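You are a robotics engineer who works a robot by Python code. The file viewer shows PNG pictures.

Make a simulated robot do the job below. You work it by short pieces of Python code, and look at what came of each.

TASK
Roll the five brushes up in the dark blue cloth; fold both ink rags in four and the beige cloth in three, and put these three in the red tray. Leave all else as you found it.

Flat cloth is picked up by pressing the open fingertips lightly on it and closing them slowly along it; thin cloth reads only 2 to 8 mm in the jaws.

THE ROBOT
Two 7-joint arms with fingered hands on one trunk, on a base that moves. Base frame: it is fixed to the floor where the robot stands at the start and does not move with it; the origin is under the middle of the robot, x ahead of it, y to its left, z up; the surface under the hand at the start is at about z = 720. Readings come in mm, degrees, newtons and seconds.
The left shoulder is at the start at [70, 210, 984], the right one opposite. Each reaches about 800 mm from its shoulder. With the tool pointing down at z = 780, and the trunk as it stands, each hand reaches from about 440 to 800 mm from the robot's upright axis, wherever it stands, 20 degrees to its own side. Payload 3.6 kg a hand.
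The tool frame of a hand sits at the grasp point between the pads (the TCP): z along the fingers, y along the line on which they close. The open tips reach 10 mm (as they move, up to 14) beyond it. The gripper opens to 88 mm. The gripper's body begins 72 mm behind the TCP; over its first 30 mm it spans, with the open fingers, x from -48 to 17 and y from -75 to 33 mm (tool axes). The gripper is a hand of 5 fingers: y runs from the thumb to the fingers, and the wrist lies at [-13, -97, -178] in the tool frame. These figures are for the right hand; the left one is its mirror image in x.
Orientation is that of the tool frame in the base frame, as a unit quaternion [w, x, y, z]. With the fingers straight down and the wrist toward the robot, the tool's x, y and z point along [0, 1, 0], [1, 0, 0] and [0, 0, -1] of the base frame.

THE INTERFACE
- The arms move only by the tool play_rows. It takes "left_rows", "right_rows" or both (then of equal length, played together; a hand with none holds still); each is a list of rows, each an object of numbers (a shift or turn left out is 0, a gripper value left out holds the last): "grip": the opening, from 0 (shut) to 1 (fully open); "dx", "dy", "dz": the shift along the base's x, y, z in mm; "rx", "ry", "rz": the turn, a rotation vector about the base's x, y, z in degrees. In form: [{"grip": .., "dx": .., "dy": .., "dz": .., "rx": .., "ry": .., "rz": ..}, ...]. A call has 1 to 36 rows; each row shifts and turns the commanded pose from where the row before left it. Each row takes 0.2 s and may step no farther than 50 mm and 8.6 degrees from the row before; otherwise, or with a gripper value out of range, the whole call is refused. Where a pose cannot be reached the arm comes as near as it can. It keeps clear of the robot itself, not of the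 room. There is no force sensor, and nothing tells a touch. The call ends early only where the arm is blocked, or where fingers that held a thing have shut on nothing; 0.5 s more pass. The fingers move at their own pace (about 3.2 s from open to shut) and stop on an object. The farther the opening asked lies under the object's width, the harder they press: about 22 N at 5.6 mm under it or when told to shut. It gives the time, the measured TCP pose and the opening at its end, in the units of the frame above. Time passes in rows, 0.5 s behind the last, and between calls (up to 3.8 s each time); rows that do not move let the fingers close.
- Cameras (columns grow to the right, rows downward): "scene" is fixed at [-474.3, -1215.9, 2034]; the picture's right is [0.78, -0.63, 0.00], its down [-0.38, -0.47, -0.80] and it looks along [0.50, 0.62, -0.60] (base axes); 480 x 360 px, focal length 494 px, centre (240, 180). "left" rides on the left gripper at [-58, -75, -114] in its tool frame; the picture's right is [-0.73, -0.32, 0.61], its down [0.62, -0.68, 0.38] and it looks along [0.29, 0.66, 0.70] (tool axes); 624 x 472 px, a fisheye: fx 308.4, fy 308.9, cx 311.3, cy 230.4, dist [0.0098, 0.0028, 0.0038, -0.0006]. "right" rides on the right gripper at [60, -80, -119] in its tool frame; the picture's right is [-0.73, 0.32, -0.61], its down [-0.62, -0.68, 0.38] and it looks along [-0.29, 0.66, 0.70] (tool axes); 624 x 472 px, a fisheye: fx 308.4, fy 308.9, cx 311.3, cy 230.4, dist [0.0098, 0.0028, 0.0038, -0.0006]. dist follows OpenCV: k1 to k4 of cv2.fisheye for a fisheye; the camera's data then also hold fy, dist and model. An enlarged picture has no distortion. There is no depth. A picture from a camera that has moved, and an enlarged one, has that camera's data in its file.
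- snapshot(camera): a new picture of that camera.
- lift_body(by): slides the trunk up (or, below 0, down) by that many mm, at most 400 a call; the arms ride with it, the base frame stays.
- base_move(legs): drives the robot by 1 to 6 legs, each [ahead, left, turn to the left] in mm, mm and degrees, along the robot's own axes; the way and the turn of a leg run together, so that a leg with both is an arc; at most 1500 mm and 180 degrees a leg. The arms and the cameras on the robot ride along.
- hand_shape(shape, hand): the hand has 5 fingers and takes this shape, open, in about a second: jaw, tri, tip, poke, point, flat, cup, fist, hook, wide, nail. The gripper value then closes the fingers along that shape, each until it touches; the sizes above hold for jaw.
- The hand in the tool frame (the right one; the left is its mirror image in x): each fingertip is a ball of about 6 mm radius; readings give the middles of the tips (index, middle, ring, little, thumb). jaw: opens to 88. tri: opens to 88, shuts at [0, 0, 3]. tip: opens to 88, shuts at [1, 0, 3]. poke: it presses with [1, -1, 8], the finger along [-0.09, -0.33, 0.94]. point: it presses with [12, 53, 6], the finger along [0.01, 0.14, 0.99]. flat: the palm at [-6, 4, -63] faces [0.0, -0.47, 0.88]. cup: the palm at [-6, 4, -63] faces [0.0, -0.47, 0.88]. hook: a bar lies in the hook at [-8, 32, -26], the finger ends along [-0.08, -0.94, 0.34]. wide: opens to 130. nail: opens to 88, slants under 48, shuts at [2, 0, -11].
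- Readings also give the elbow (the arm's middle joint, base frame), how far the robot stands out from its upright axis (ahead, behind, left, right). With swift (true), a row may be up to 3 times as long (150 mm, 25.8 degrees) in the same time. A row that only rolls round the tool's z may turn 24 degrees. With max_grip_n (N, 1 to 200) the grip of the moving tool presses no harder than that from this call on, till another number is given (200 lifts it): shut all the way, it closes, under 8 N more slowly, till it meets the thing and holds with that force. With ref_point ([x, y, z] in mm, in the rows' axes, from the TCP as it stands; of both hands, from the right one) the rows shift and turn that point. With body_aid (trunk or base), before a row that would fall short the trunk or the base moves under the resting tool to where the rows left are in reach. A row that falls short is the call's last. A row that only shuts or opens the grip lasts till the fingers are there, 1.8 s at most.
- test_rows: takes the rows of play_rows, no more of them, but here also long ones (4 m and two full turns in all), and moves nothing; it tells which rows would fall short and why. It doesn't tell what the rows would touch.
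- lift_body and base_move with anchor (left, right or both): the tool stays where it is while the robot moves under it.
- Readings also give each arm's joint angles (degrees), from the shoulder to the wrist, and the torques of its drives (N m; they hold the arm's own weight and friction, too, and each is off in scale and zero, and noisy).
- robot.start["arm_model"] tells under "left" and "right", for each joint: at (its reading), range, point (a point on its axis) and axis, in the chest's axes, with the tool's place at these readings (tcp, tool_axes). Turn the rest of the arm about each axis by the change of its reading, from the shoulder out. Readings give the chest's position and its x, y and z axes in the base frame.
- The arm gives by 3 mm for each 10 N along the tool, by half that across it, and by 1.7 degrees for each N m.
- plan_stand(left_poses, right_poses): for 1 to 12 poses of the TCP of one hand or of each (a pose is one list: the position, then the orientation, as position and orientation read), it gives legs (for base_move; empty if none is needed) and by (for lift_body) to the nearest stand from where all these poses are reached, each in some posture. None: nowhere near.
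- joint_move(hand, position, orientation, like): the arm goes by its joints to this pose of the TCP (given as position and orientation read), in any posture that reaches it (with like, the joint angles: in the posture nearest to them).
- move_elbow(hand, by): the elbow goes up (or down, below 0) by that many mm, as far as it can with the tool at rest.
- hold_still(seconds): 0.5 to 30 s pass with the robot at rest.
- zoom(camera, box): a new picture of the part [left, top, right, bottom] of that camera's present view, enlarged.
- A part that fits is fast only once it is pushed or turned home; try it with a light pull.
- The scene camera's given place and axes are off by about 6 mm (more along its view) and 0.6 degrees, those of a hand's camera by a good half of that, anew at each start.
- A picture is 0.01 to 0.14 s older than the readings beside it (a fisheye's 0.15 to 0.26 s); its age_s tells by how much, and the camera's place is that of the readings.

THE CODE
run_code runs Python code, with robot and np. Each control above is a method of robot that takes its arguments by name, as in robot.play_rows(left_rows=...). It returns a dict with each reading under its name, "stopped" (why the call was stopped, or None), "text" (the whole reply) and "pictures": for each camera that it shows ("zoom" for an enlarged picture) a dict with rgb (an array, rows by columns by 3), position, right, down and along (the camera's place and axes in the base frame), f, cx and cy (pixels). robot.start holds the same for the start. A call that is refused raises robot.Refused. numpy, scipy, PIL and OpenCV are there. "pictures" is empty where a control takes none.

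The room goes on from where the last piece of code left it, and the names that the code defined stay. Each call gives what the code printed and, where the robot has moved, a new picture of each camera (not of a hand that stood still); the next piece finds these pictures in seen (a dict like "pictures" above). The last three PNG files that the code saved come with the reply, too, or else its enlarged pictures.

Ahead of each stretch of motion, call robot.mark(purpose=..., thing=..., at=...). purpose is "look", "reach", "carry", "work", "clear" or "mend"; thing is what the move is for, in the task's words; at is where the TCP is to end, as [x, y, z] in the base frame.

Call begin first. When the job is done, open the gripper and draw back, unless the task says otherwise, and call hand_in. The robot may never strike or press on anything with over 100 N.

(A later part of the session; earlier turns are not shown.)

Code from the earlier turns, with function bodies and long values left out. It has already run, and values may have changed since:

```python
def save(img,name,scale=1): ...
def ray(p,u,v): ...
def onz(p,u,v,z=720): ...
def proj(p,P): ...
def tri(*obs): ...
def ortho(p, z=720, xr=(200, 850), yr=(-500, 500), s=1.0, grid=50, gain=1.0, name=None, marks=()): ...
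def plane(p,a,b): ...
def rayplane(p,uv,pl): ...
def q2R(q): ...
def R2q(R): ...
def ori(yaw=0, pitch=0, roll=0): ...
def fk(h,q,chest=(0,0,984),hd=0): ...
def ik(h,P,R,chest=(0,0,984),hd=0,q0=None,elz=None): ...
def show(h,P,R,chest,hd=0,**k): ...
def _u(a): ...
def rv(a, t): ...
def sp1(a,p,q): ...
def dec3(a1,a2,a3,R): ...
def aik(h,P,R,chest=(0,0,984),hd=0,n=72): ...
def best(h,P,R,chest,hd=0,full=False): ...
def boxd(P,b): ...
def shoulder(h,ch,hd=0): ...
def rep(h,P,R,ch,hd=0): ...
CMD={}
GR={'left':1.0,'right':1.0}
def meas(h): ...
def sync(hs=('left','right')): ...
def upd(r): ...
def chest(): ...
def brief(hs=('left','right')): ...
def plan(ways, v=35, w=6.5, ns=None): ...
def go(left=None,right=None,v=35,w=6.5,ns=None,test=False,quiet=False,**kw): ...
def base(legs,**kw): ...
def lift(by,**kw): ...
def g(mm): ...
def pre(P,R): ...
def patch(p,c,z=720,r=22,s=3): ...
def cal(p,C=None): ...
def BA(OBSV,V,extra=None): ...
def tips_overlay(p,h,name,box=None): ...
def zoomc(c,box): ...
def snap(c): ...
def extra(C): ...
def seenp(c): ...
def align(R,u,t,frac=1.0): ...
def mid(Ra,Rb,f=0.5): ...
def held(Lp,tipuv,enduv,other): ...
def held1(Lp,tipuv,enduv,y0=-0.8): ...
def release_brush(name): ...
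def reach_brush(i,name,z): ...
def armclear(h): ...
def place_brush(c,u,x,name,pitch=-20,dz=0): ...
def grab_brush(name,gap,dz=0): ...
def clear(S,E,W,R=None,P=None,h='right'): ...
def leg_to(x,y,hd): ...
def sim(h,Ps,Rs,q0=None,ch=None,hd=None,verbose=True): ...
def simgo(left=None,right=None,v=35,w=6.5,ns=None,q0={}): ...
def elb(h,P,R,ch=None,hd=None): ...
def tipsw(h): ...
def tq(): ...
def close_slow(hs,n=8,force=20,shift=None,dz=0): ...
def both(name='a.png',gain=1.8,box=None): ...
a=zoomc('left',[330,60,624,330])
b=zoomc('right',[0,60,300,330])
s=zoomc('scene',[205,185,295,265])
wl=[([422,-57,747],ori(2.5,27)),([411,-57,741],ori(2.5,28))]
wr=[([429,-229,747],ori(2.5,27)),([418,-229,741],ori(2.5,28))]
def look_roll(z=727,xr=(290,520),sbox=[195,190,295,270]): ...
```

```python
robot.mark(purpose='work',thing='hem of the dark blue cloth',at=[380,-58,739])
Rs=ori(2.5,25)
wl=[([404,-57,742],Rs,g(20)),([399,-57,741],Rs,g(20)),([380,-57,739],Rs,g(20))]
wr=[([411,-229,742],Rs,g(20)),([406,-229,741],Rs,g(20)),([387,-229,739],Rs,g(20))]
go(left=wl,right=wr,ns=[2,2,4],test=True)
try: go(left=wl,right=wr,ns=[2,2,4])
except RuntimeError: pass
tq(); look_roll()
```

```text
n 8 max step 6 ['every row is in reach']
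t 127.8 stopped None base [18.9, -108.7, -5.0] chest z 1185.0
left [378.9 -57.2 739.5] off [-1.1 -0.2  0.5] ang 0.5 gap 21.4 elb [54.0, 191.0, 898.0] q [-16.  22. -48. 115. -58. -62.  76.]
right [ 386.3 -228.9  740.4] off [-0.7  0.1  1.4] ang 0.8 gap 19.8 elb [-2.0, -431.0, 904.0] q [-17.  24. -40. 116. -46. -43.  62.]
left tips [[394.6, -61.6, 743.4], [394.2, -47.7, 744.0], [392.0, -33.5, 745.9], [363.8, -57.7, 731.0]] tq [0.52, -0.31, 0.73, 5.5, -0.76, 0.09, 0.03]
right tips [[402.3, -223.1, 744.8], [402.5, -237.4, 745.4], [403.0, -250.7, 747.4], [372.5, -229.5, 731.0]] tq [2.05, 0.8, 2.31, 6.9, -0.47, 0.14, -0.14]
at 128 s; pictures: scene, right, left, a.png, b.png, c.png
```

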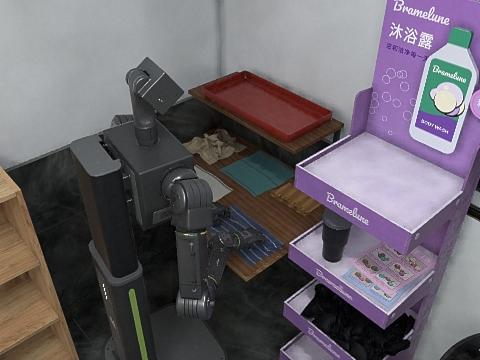

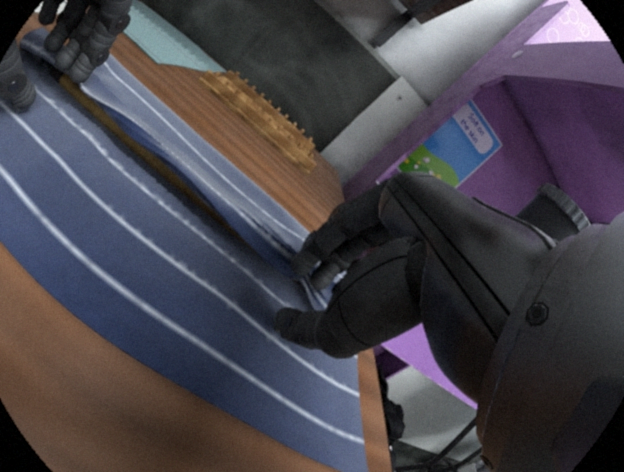

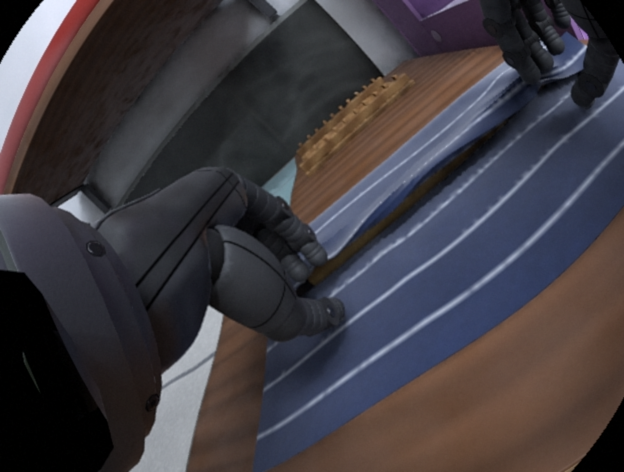

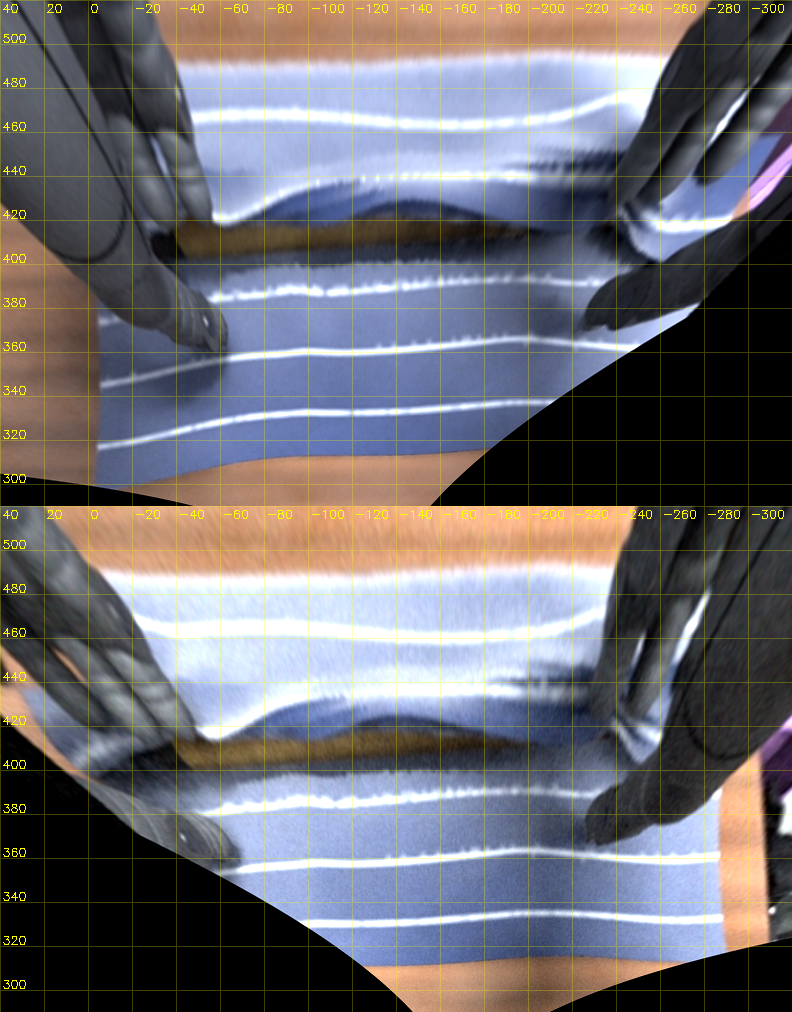

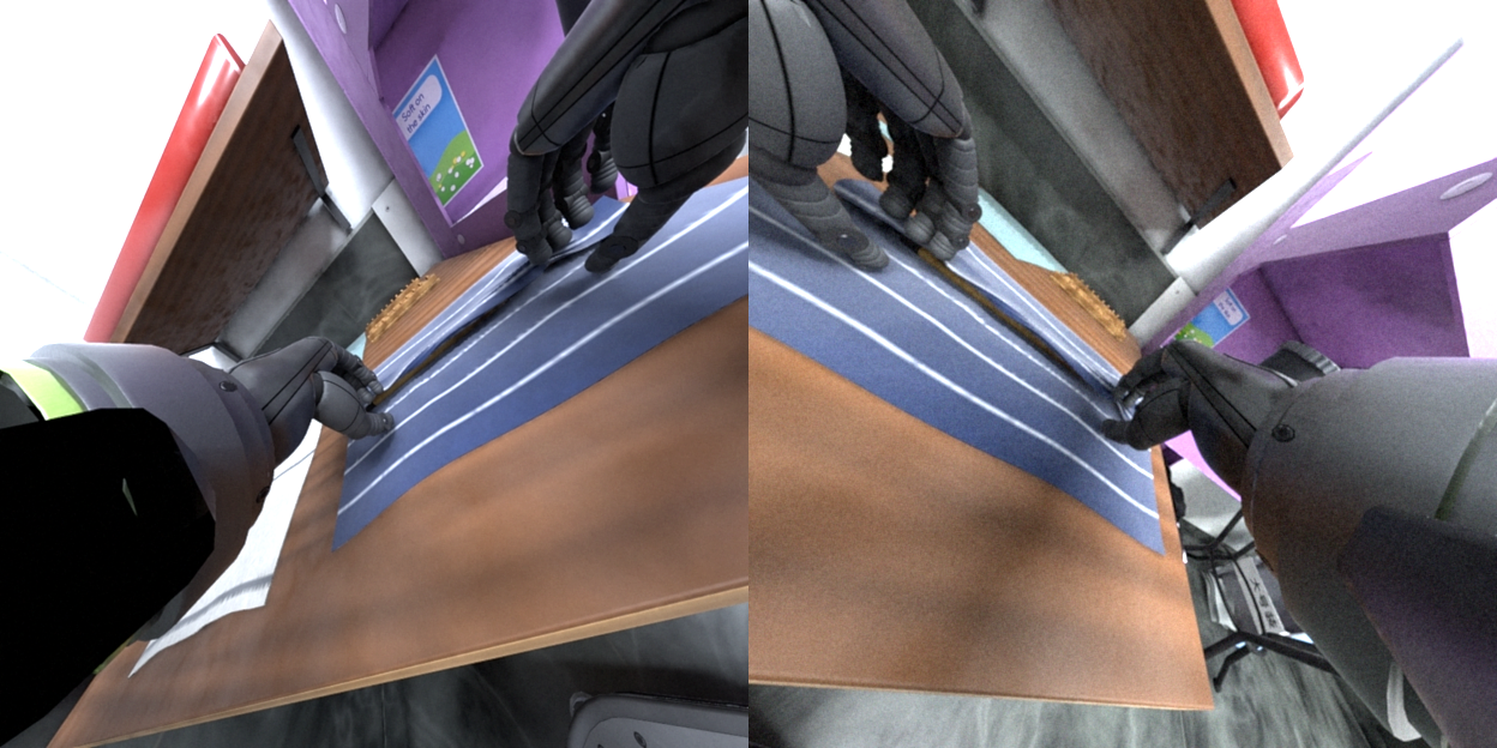

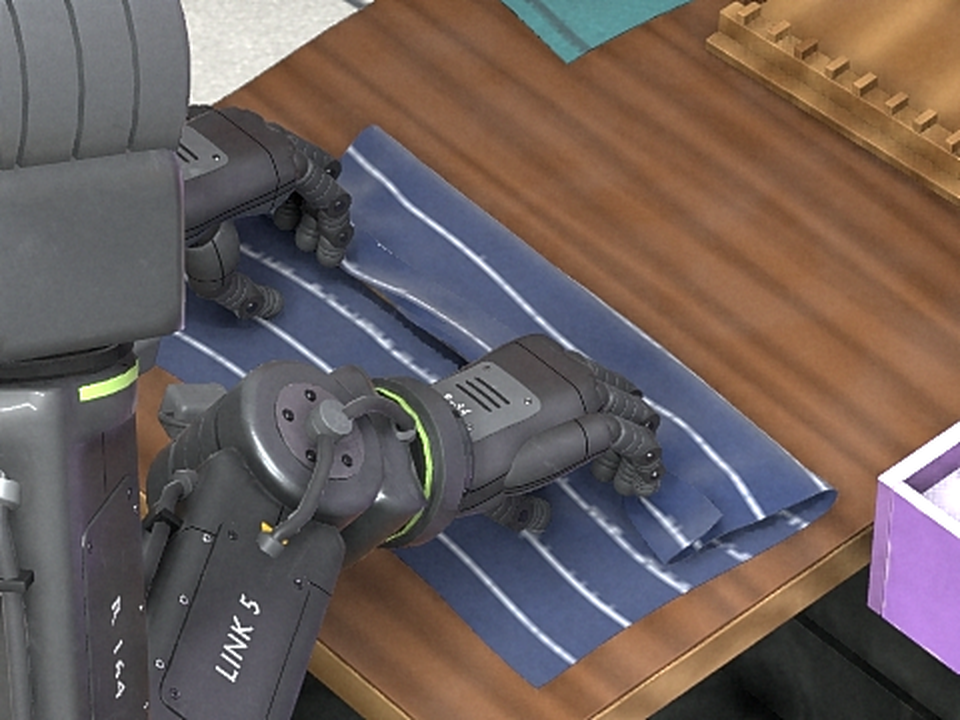

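```python
s=cal(zoomc('scene',[205,195,290,265])); ortho(s,z=729,xr=(290,540),yr=(-320,40),s=3,gain=1.8,grid=20,name='a.png')
a=cal(zoomc('left',[330,60,624,330])); b=cal(zoomc('right',[0,60,300,330]))
save(np.vstack([ortho(a,z=735,xr=(360,500),yr=(-300,20),s=3.5,gain=1.5,grid=20),ortho(b,z=735,xr=(360,500),yr=(-300,20),s=3.5,gain=1.5,grid=20)]),'b.png')
for h,y in (('left',-52),('right',-207)):
    for x,p in ((435,0),(435,5),(435,10),(455,0),(520,-15),(540,-20)): elb(h,[x,y,730],ori(3,p))
```

```text
left [435, -52, 730] 878:m9/c111 879:m12/c111 881:m7/c111 885:m6/c111 893:m4/c111 903:m3/c111 916:m2/c111 930:m1/c111 946:m1/c111 964:m1/c111 983:m1/c111 1003:m1/c111 1024:m2/c111 1045:m4/c111 1066:m5/c111 1086:m7/c111 1106:m9/c106 1124:m5/c99 1141:m0/c96
left [435, -52, 730] 879:m15/c104 880:m18/c104 881:m12/c104 886:m10/c104 892:m7/c104 902:m5/c104 913:m4/c104 927:m2/c104 942:m1/c104 959:m0/c104 1037:m0/c104 1057:m1/c104 1076:m2/c104 1095:m4/c104 1113:m5/c100
left [435, -52, 730] 881:m20/c95 881:m15/c95 882:m17/c95 882:m23/c95 882:m16/c95 886:m14/c95 892:m11/c95 900:m8/c95 911:m6/c95 924:m4/c95 938:m2/c95
left [455, -52, 730] 878:m10/c111 880:m8/c111 885:m6/c111 893:m5/c111 903:m4/c111 915:m3/c111 930:m3/c111 947:m2/c111 965:m3/c111 984:m3/c111 1004:m4/c111 1025:m5/c111 1046:m6/c111 1067:m8/c111 1088:m10/c111 1107:m12/c107 1126:m7/c100 1143:m1/c97
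left [520, -52, 730] 930:m1/c97 944:m2/c97 960:m4/c97 978:m7/c97 997:m9/c97 997:m9/c97 1016:m12/c97 1016:m12/c97 1037:m15/c97 1037:m15/c97 1057:m19/c95 1057:m19/c95 1077:m23/c90 1077:m23/c90 1097:m26/c84 1097:m26/c84 1117:m21/c79 1117:m21/c79 1135:m14/c75 1135:m14/c75 1151:m7/c71 1151:m7/c71 1166:m1/c69 1166:m1/c69
left [540, -52, 730] 952:m2/c73 967:m4/c73 983:m7/c73 983:m7/c73 1000:m9/c73 1000:m9/c73 1018:m13/c73 1018:m13/c73 1037:m16/c72 1037:m16/c72 1056:m20/c70 1056:m20/c70 1075:m24/c65 1075:m24/c65 1094:m28/c61 1094:m28/c61 1111:m24/c56 1111:m24/c56 1128:m17/c52 1128:m17/c52 1144:m10/c48 1144:m10/c48 1158:m4/c45 1158:m4/c45
right [435, -207, 730] 877:m14/c111 879:m13/c111 884:m12/c111 891:m12/c111 901:m11/c111 913:m11/c111 927:m11/c111 944:m11/c111 962:m11/c111 981:m12/c111 1001:m12/c111 1022:m13/c111 1043:m15/c100 1064:m16/c82 1084:m17/c66 1104:m13/c52 1123:m7/c39 1140:m2/c30
right [435, -207, 730] 878:m21/c104 879:m19/c104 884:m18/c104 891:m17/c104 900:m16/c104 911:m15/c104 925:m14/c104 941:m13/c104 958:m13/c104 976:m12/c104 996:m12/c104 1016:m12/c104 1036:m13/c104 1056:m13/c87 1076:m14/c69 1095:m13/c54 1113:m7/c41 1130:m1/c31
right [435, -207, 730] 879:m27/c95 880:m26/c95 884:m24/c95 890:m22/c95 899:m20/c95 910:m18/c95 923:m17/c95 937:m15/c95 954:m14/c95 971:m13/c95 990:m12/c95 1009:m11/c95 1028:m10/c95 1048:m10/c92 1067:m10/c74 1085:m10/c58 1102:m6/c44 1119:m0/c33
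right [455, -207, 730] 877:m15/c111 879:m14/c111 884:m13/c111 891:m12/c111 901:m12/c111 913:m12/c111 928:m12/c111 944:m12/c111 962:m13/c111 981:m14/c111 1001:m15/c111 1022:m16/c105 1043:m17/c93 1064:m18/c80 1085:m20/c65 1104:m15/c51 1123:m9/c39 1140:m3/c30
right [520, -207, 730] 908:m2/c91 914:m3/c88 923:m4/c84 934:m5/c79 946:m7/c74 961:m9/c67 977:m12/c60 977:m12/c60 994:m14/c52 994:m14/c52 1012:m17/c44 1012:m17/c44 1031:m20/c34 1031:m20/c34 1051:m24/c24 1051:m24/c24 1070:m28/c15 1070:m28/c15 1089:m31/c6 1089:m31/c6 1107:m24/c-1 1107:m24/c-1 1125:m17/c-5 1125:m17/c-5 1141:m10/c-7 1141:m10/c-7 1155:m4/c-6 1155:m4/c-6
right [540, -207, 730] 930:m1/c73 938:m2/c71 947:m4/c66 958:m6/c60 971:m8/c53 971:m8/c53 985:m11/c44 985:m11/c44 1000:m13/c35 1000:m13/c35 1016:m16/c27 1016:m16/c27 1033:m20/c18 1033:m20/c18 1050:m23/c9 1050:m23/c9 1067:m27/c1 1067:m27/c1 1084:m31/c-8 1084:m31/c-8 1101:m27/c-15 1101:m27/c-15 1116:m20/c-19 1116:m20/c-19 1131:m13/c-20 1131:m13/c-20 1144:m7/c-17 1144:m7/c-17 1156:m0/c-12 1156:m0/c-12
at 128 s; pictures: a.png, b.png
```

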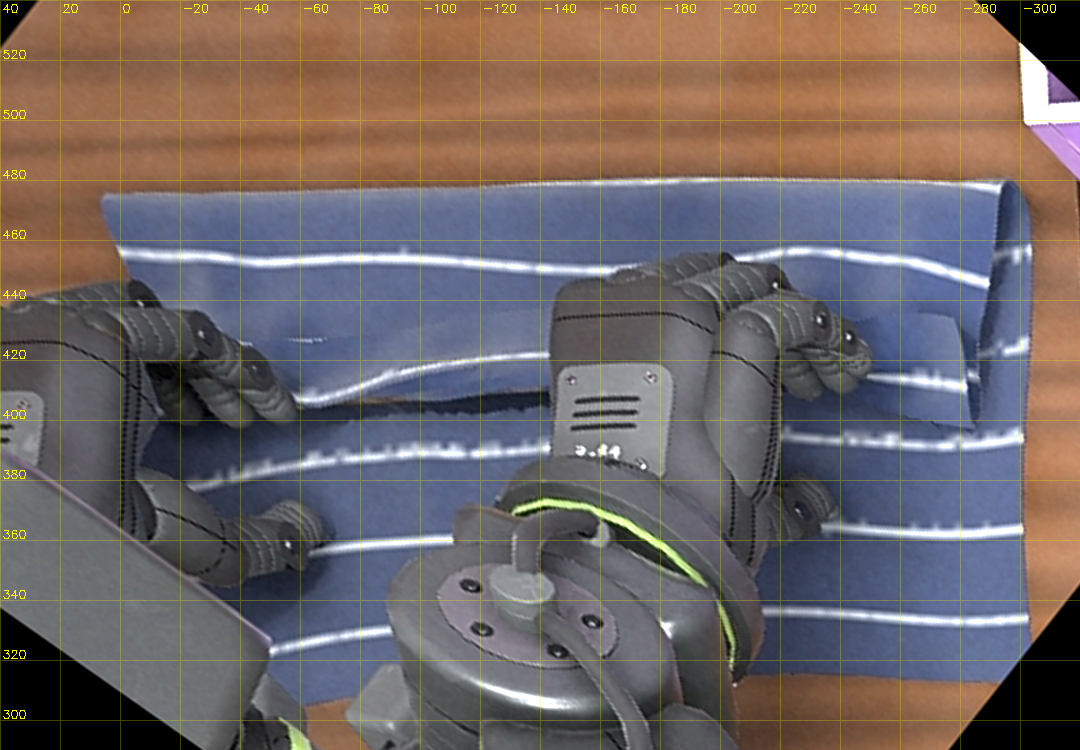

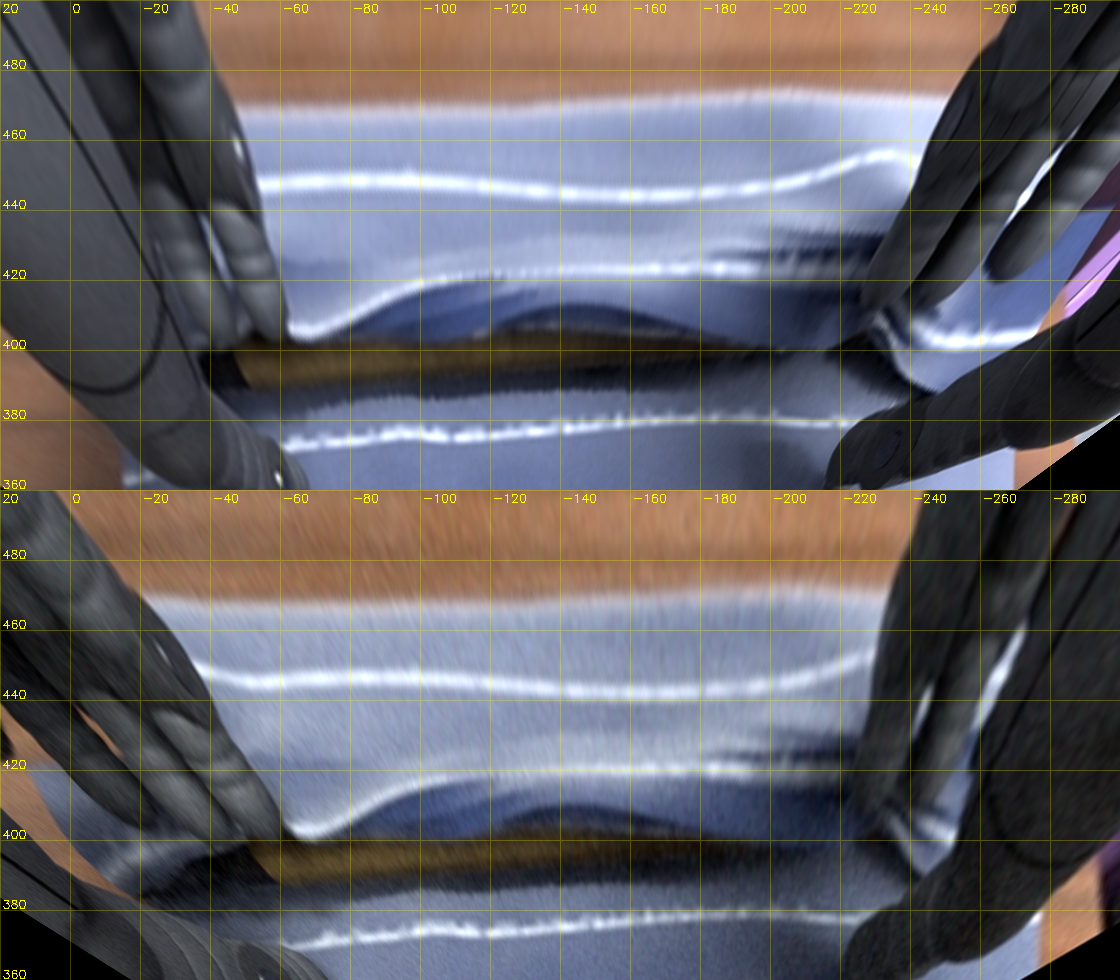

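```python
robot.mark(purpose='reach',thing='brushes in the dark blue cloth',at=[437,-52,731])
Rg=ori(2.5,3)
wl=[([392,-56,750],ori(2.5,20),1),([436,-52,750],ori(2.5,6),1),([437,-52,731.5],Rg,1),(None,None,1)]
wr=[([399,-225,750],ori(2.5,20),1),([440,-209,750],ori(2.5,6),1),([441,-209,731.5],Rg,1),(None,None,1)]
ns=[3,8,4,1]
simgo(left=wl,right=wr,ns=ns); go(left=wl,right=wr,ns=ns,test=True)
go(left=wl,right=wr,ns=ns); tq(); look_roll()
```

```text
left worst (77, 'table', 0, array([ 57., 191., 897.])) | min margin 7 max jump 4 | end (108, 'table') [121. 159. 884.] [ -3.  16. -37. 111. -19. -72.  50.]
right worst (76, 'table', 0, array([   1., -432.,  905.])) | min margin 14 max jump 4 | end (108, 'table') [ 100. -399.  888.] [  2.  17. -40. 108.  -9. -66.  38.]
n 16 max step 7 ['every row is in reach']
t 131.4 stopped None base [18.9, -108.7, -5.0] chest z 1185.4
left [436.2 -52.1 731.4] off [-0.8 -0.1 -0.1] ang 0.2 gap 82.6 elb [130.0, 171.0, 889.0] q [ -1.  19. -40. 112. -18. -73.  53.]
right [ 440.5 -208.7  732.2] off [-0.5  0.3  0.7] ang 0.2 gap 81.7 elb [105.0, -409.0, 890.0] q [  4.  18. -42. 108.  -9. -67.  41.]
left tips [[486.4, -55.1, 731.9], [485.8, -40.8, 729.9], [487.0, -27.2, 733.2], [384.9, -54.6, 727.0]] tq [3.72, -0.14, 1.64, 5.56, -0.55, 0.34, 0.06]
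right tips [[490.5, -201.8, 732.9], [490.4, -215.3, 730.9], [492.1, -229.3, 735.0], [391.4, -210.4, 728.4]] tq [6.62, -1.13, 2.97, 6.25, -0.31, 0.14, -0.19]
at 136 s; pictures: scene, right, left, a.png, b.png, c.png
```

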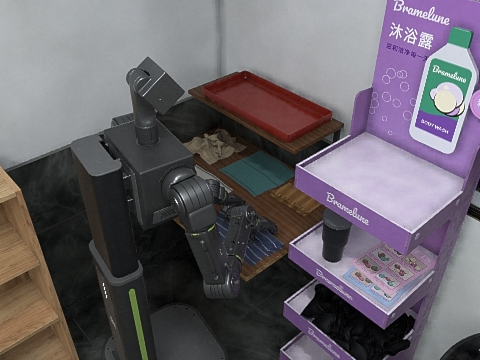

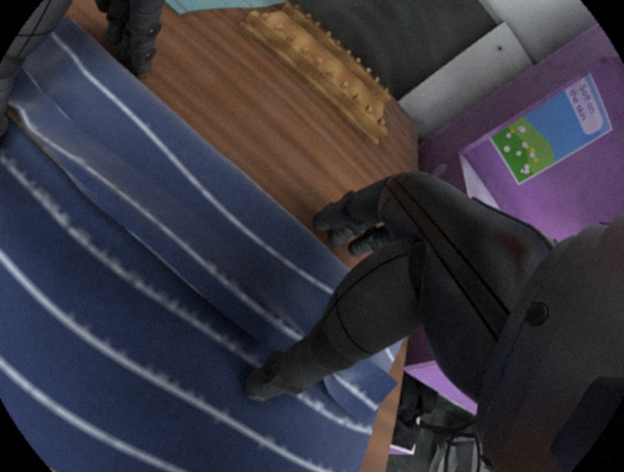

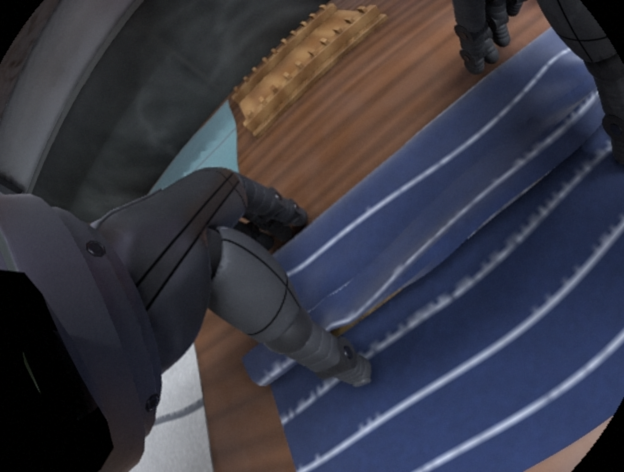

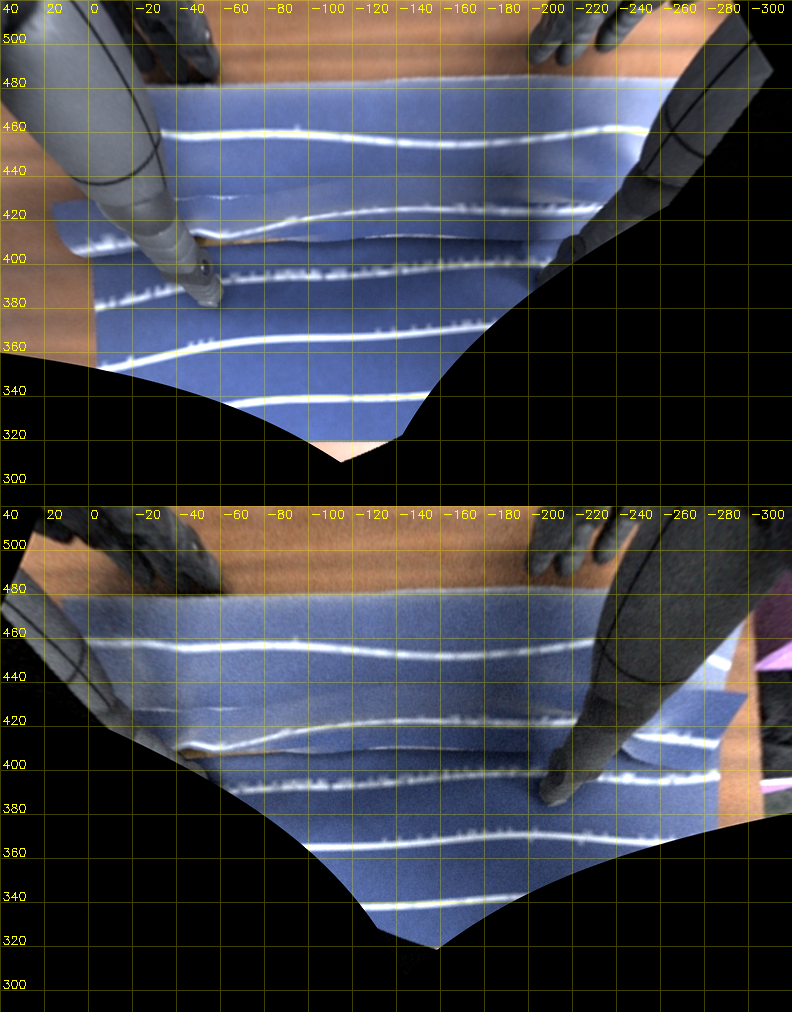

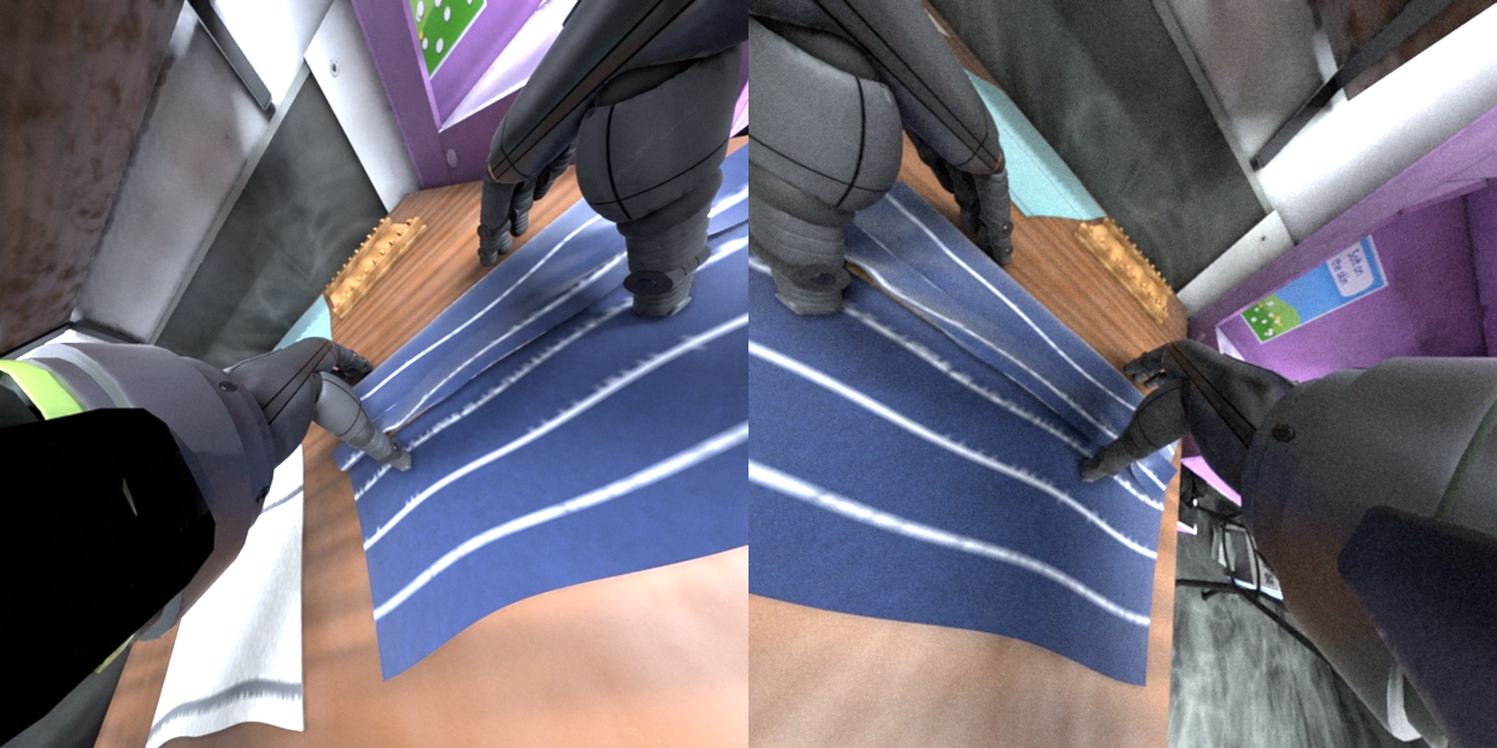

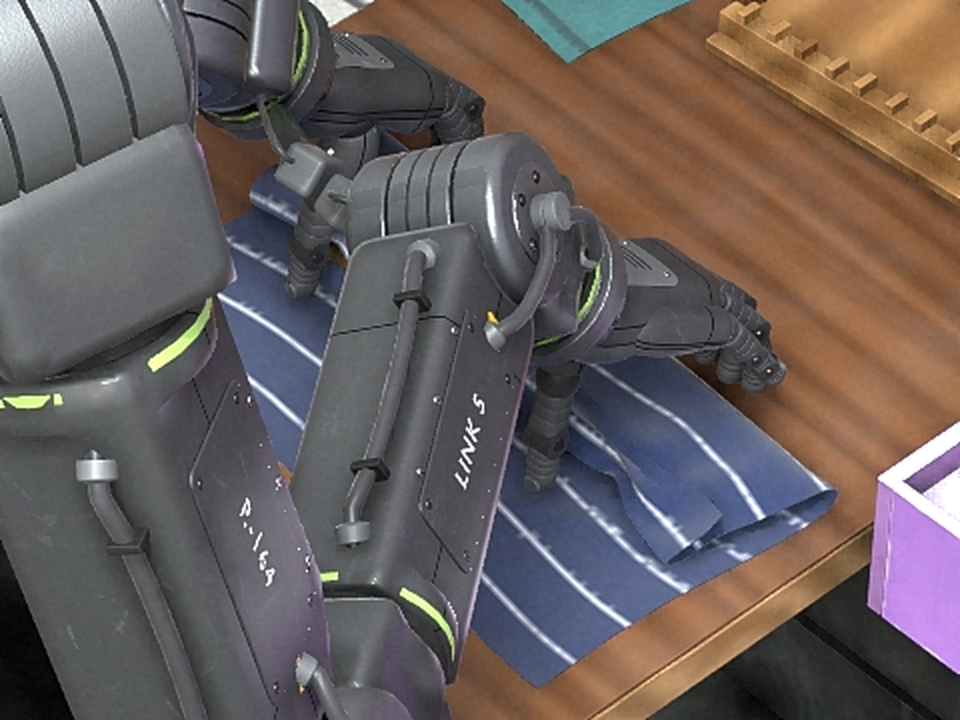

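```python
robot.mark(purpose='work',thing='brushes in the dark blue cloth',at=[456,-52,733])
def ramp(h,P1,R1,g1,n,lag=0):
    P0,R0_=CMD[h]; g0=GR[h]; out=[]
    for k in range(1,n+lag+1):
        f=np.clip((k-lag)/n,0,1); fg=min(k/n,1)
        out.append((P0+(np.array(P1)-P0)*f,mid(R0_,R1,f),g0+(g1-g0)*fg))
    return out
Rg=ori(2.5,2)
go(left=[([437,-52,733],Rg,g(76))],right=[([441,-209,732.5],Rg,g(76))],ns=[2],quiet=True,max_grip_n=10)
wl=ramp('left',[456,-52,733],Rg,g(33),10); wr=ramp('right',[460,-209,732.5],Rg,g(33),10)
try: go(left=wl,right=wr,ns=[1]*len(wl))
except RuntimeError: pass
tq(); look_roll(xr=(300,530))
```

```text
t 139.7 stopped None base [18.9, -108.7, -5.0] chest z 1185.4
left [455.1 -52.  733.6] off [-0.9  0.   0.6] ang 0.2 gap 51.8 elb [146.0, 165.0, 889.0] q [  2.  18. -38. 110. -15. -74.  51.]
right [ 459.1 -208.7  734.4] off [-0.9  0.3  1.9] ang 0.5 gap 54.5 elb [122.0, -403.0, 891.0] q [  7.  17. -42. 105.  -7. -67.  40.]
left tips [[488.4, -56.5, 732.0], [487.4, -41.9, 731.6], [484.5, -27.1, 735.1], [423.1, -53.5, 730.6]] tq [5.04, -0.24, 2.14, 4.2, -0.31, 0.32, 0.02]
right tips [[491.9, -202.2, 733.0], [492.1, -216.1, 732.8], [489.4, -230.1, 736.1], [424.9, -209.8, 729.6]] tq [6.99, -1.4, 2.95, 5.19, -0.11, 0.08, -0.18]
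at 140 s; pictures: scene, right, left, a.png, b.png, c.png
```

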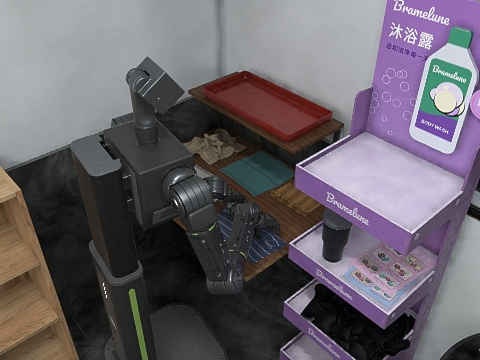

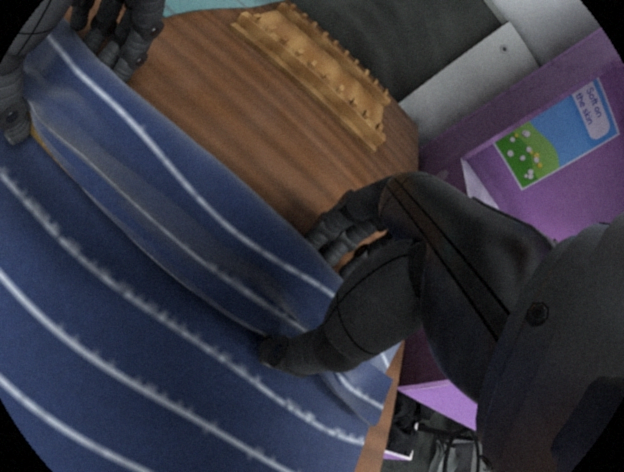

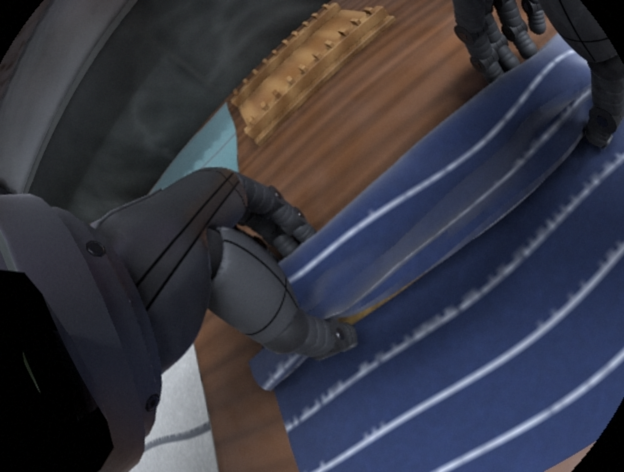

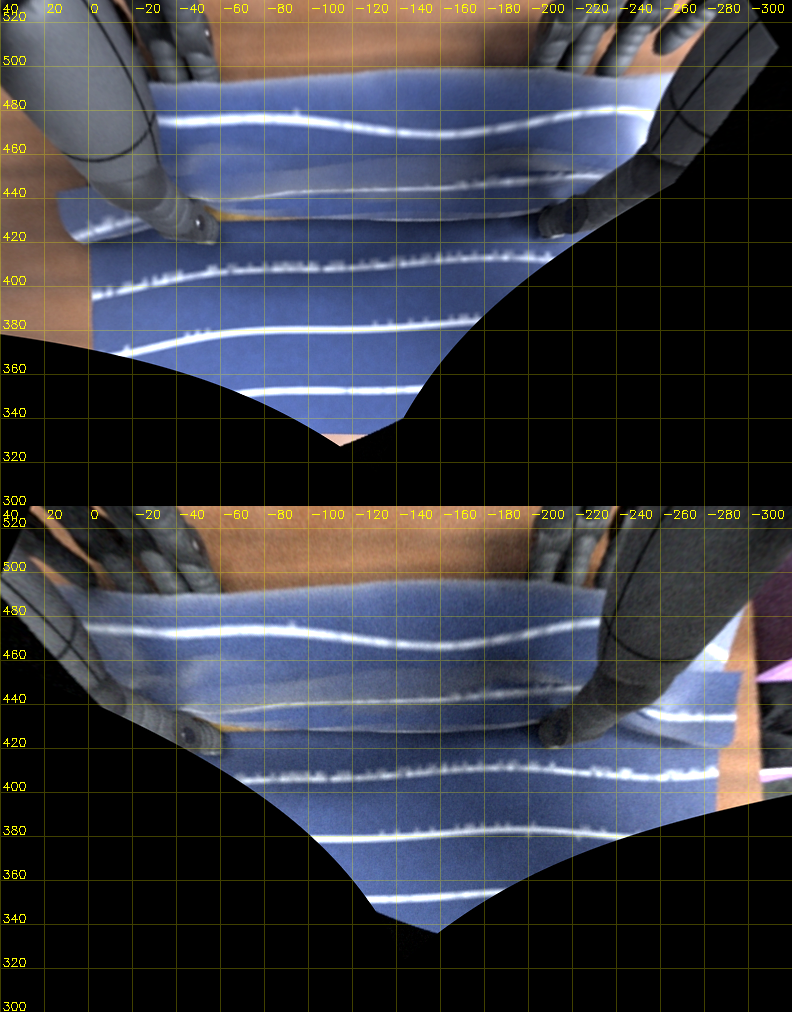

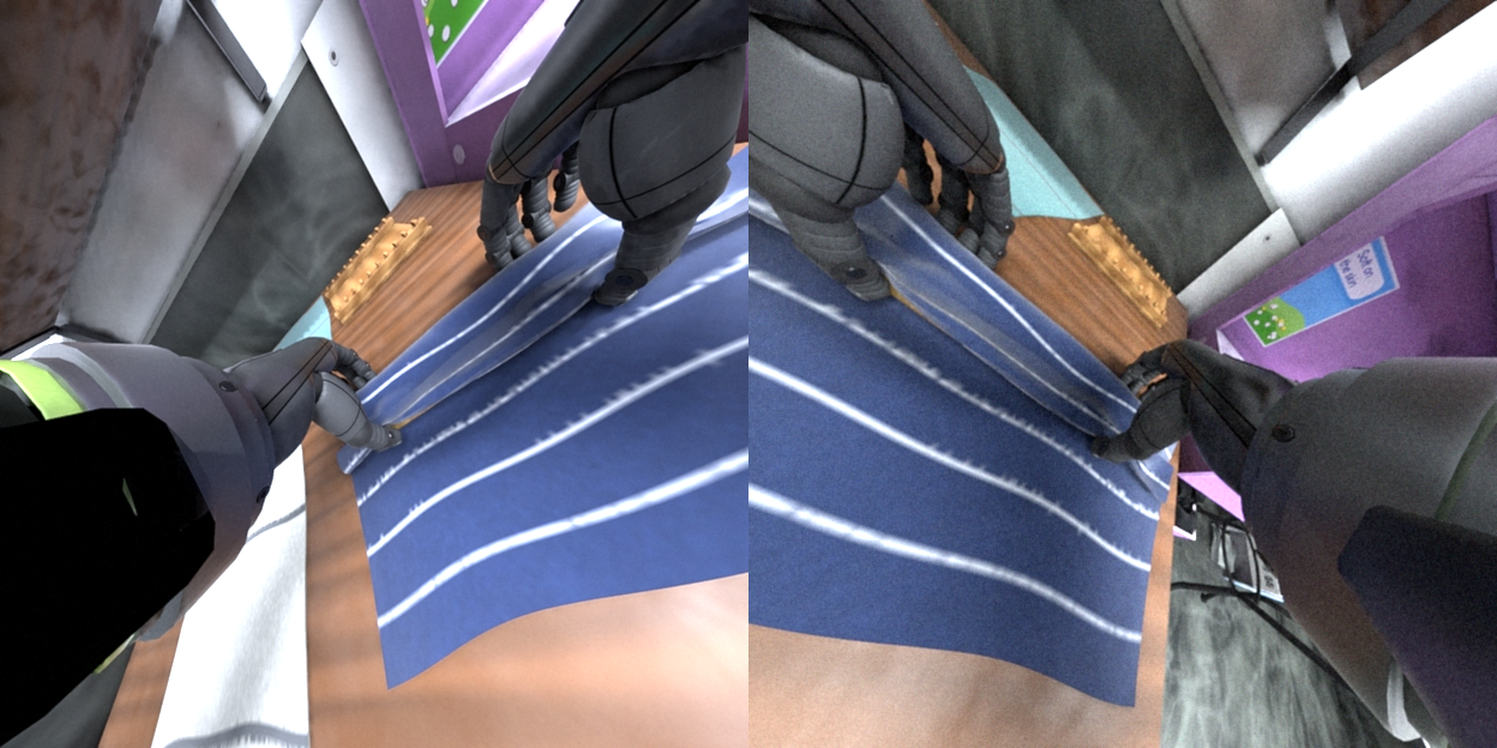

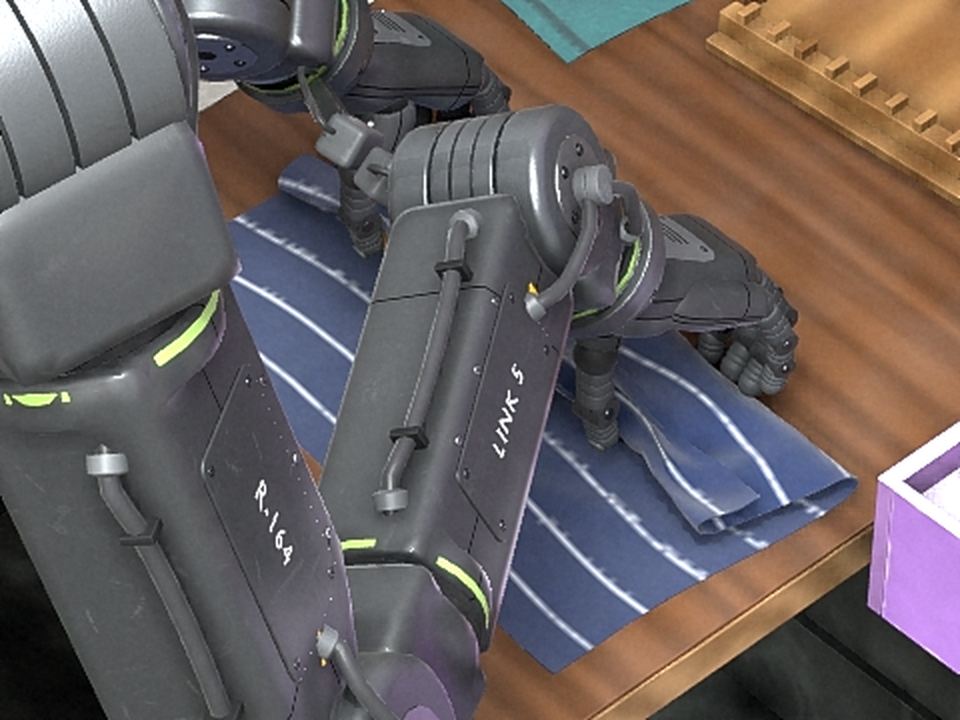

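```python
def at_thumb(h,xt,zt,p,gap,y):
    R=ori(2.5,p); t=R.apply([0,-(gap/2+6),2.5]); return np.array([xt-t[0],y,zt-t[2]]),R
wl=[at_thumb('left',435,730,12,52,-52)+(g(31),),at_thumb('left',447,729.5,22,52,-52)+(g(31),)]
wr=[at_thumb('right',438,729.5,12,54,-209)+(g(31),),at_thumb('right',451,729.5,22,54,-209)+(g(31),)]
robot.mark(purpose='work',thing='brushes in the dark blue cloth',at=wl[-1][0].round(0).tolist())
try: go(left=wl,right=wr,ns=[3,3])
except RuntimeError: pass
tq(); look_roll(xr=(320,550),sbox=[205,185,300,262])
```

```text
t 141.4 stopped None base [18.9, -108.7, -5.0] chest z 1185.1
left [474.7 -52.3 744.2] off [-1.  -0.3  0.4] ang 0.2 gap 24.6 elb [121.0, 170.0, 888.0] q [ -3.  19. -41. 108. -39. -59.  65.]
right [ 479.8 -208.4  745.9] off [-0.8  0.6  1.7] ang 0.3 gap 23.2 elb [87.0, -401.0, 886.0] q [  0.  17. -40. 105. -29. -48.  51.]
left tips [[493.2, -56.6, 748.1], [492.1, -42.7, 748.8], [498.2, -28.2, 753.9], [461.5, -53.2, 736.3]] tq [3.96, -0.37, 1.65, 5.07, -0.67, 0.16, 0.03]
right tips [[496.1, -202.4, 748.3], [499.0, -216.4, 750.0], [493.0, -230.3, 749.9], [467.6, -209.4, 740.6]] tq [4.78, -1.15, 2.77, 6.01, -0.33, -0.03, -0.18]
at 142 s; pictures: scene, right, left, a.png, b.png, c.png
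```

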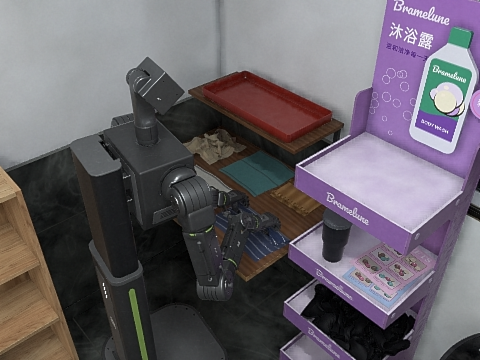

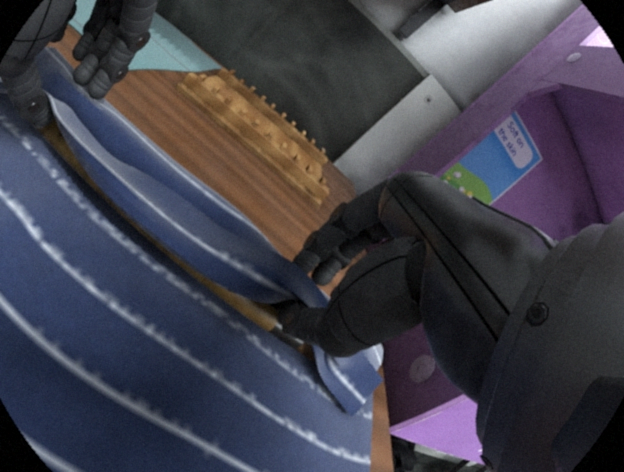

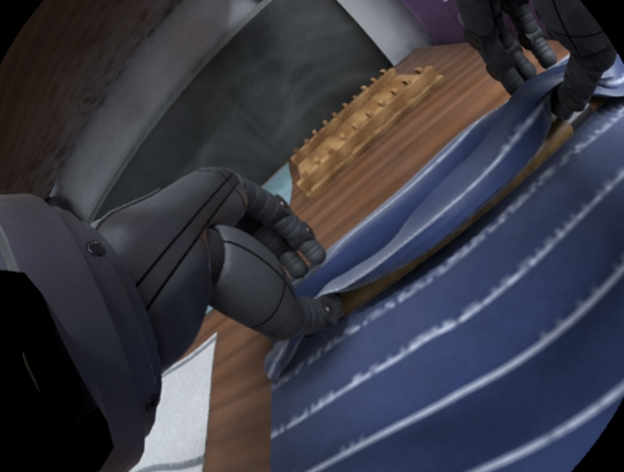

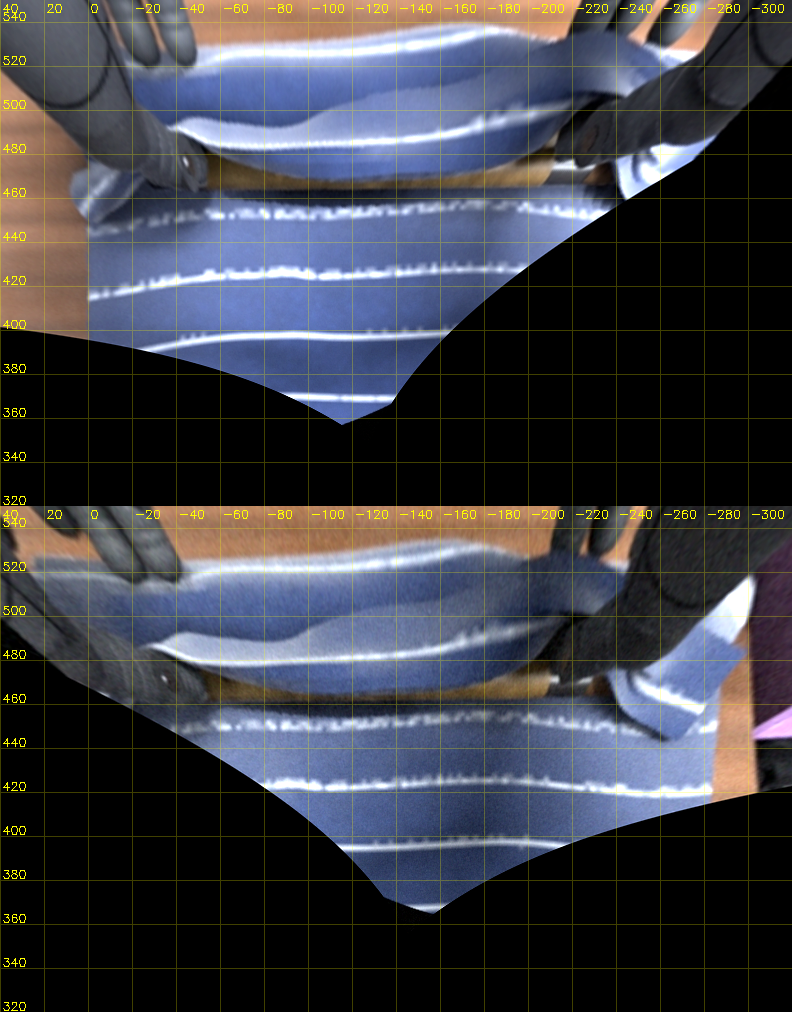

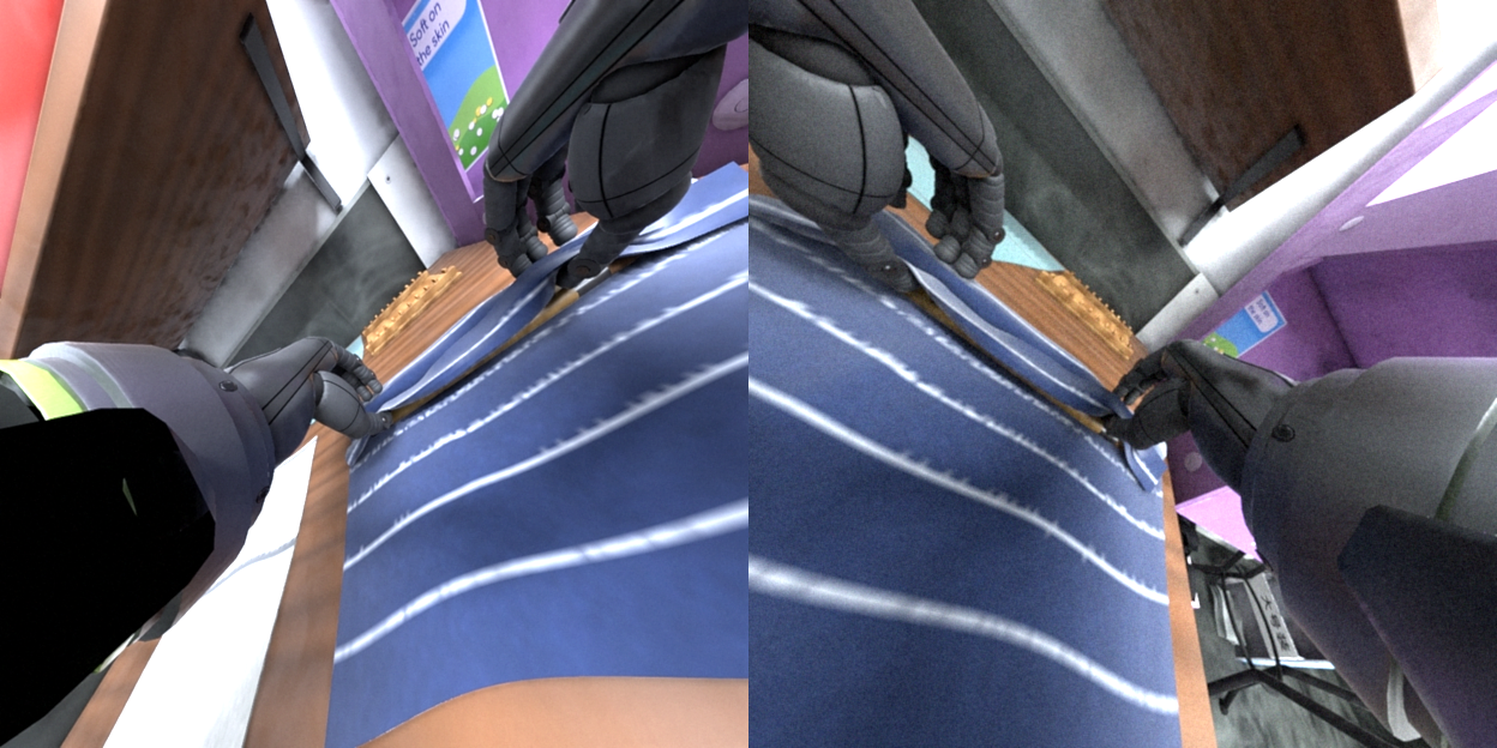

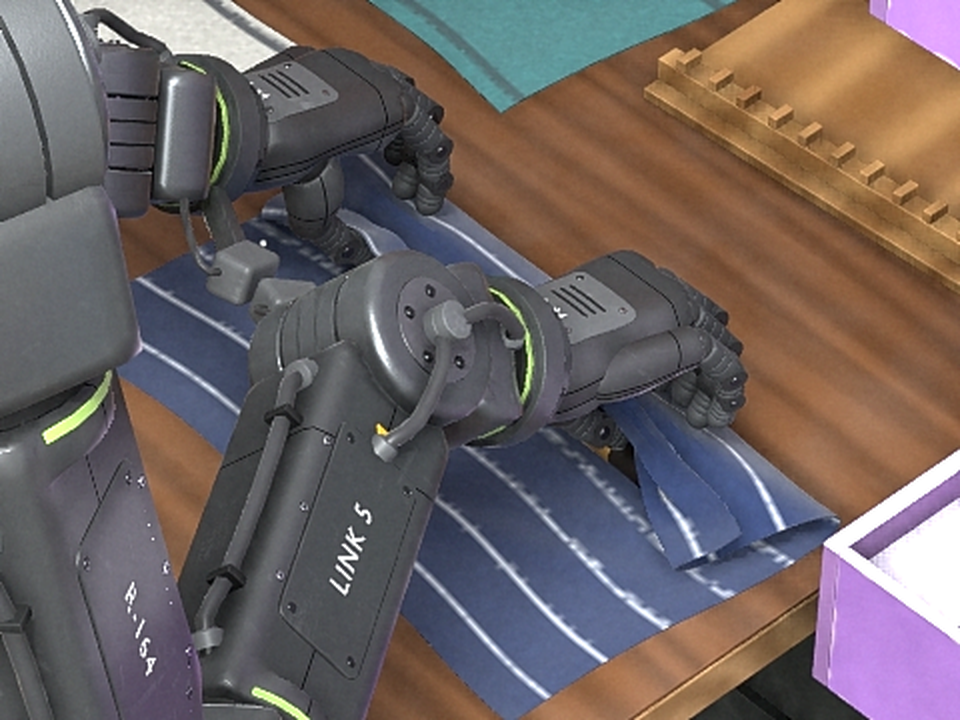

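```python
robot.mark(purpose='mend',thing='brushes in the dark blue cloth',at=[490,-55,745])
wl=[([470,-52,747],ori(2.5,14),g(86)),([488,-55,747],ori(2.5,2),g(86)),(None,None,g(86))]
wr=[([475,-209,749],ori(2.5,14),g(86)),([493,-210,747],ori(2.5,2),g(86)),(None,None,g(86))]
go(left=wl,right=wr,ns=[5,6,1]); tq(); look_roll(z=729,xr=(340,570),sbox=[205,185,300,262])
```

```text
t 144.4 stopped None base [18.9, -108.7, -5.0] chest z 1184.9
left [486.4 -55.5 747.1] off [-1.6 -0.5  0.1] ang 0.1 gap 80.0 elb [170.0, 153.0, 890.0] q [  6.  16. -37. 107. -12. -75.  48.]
right [ 491.9 -209.8  748.1] off [-1.1  0.2  1.1] ang 0.6 gap 80.5 elb [150.0, -397.0, 896.0] q [ 12.  15. -41. 102.  -4. -68.  38.]
left tips [[535.5, -58.5, 746.6], [535.2, -44.5, 744.8], [535.6, -30.1, 749.1], [437.3, -57.7, 744.3]] tq [6.7, -0.71, 2.37, 4.97, -0.38, 0.26, -0.05]
right tips [[539.8, -202.7, 747.4], [541.2, -216.7, 747.3], [541.6, -230.2, 750.4], [443.0, -212.3, 745.9]] tq [8.51, -1.84, 3.37, 6.11, -0.21, 0.06, -0.21]
at 144 s; pictures: scene, right, left, a.png, b.png, c.png
```

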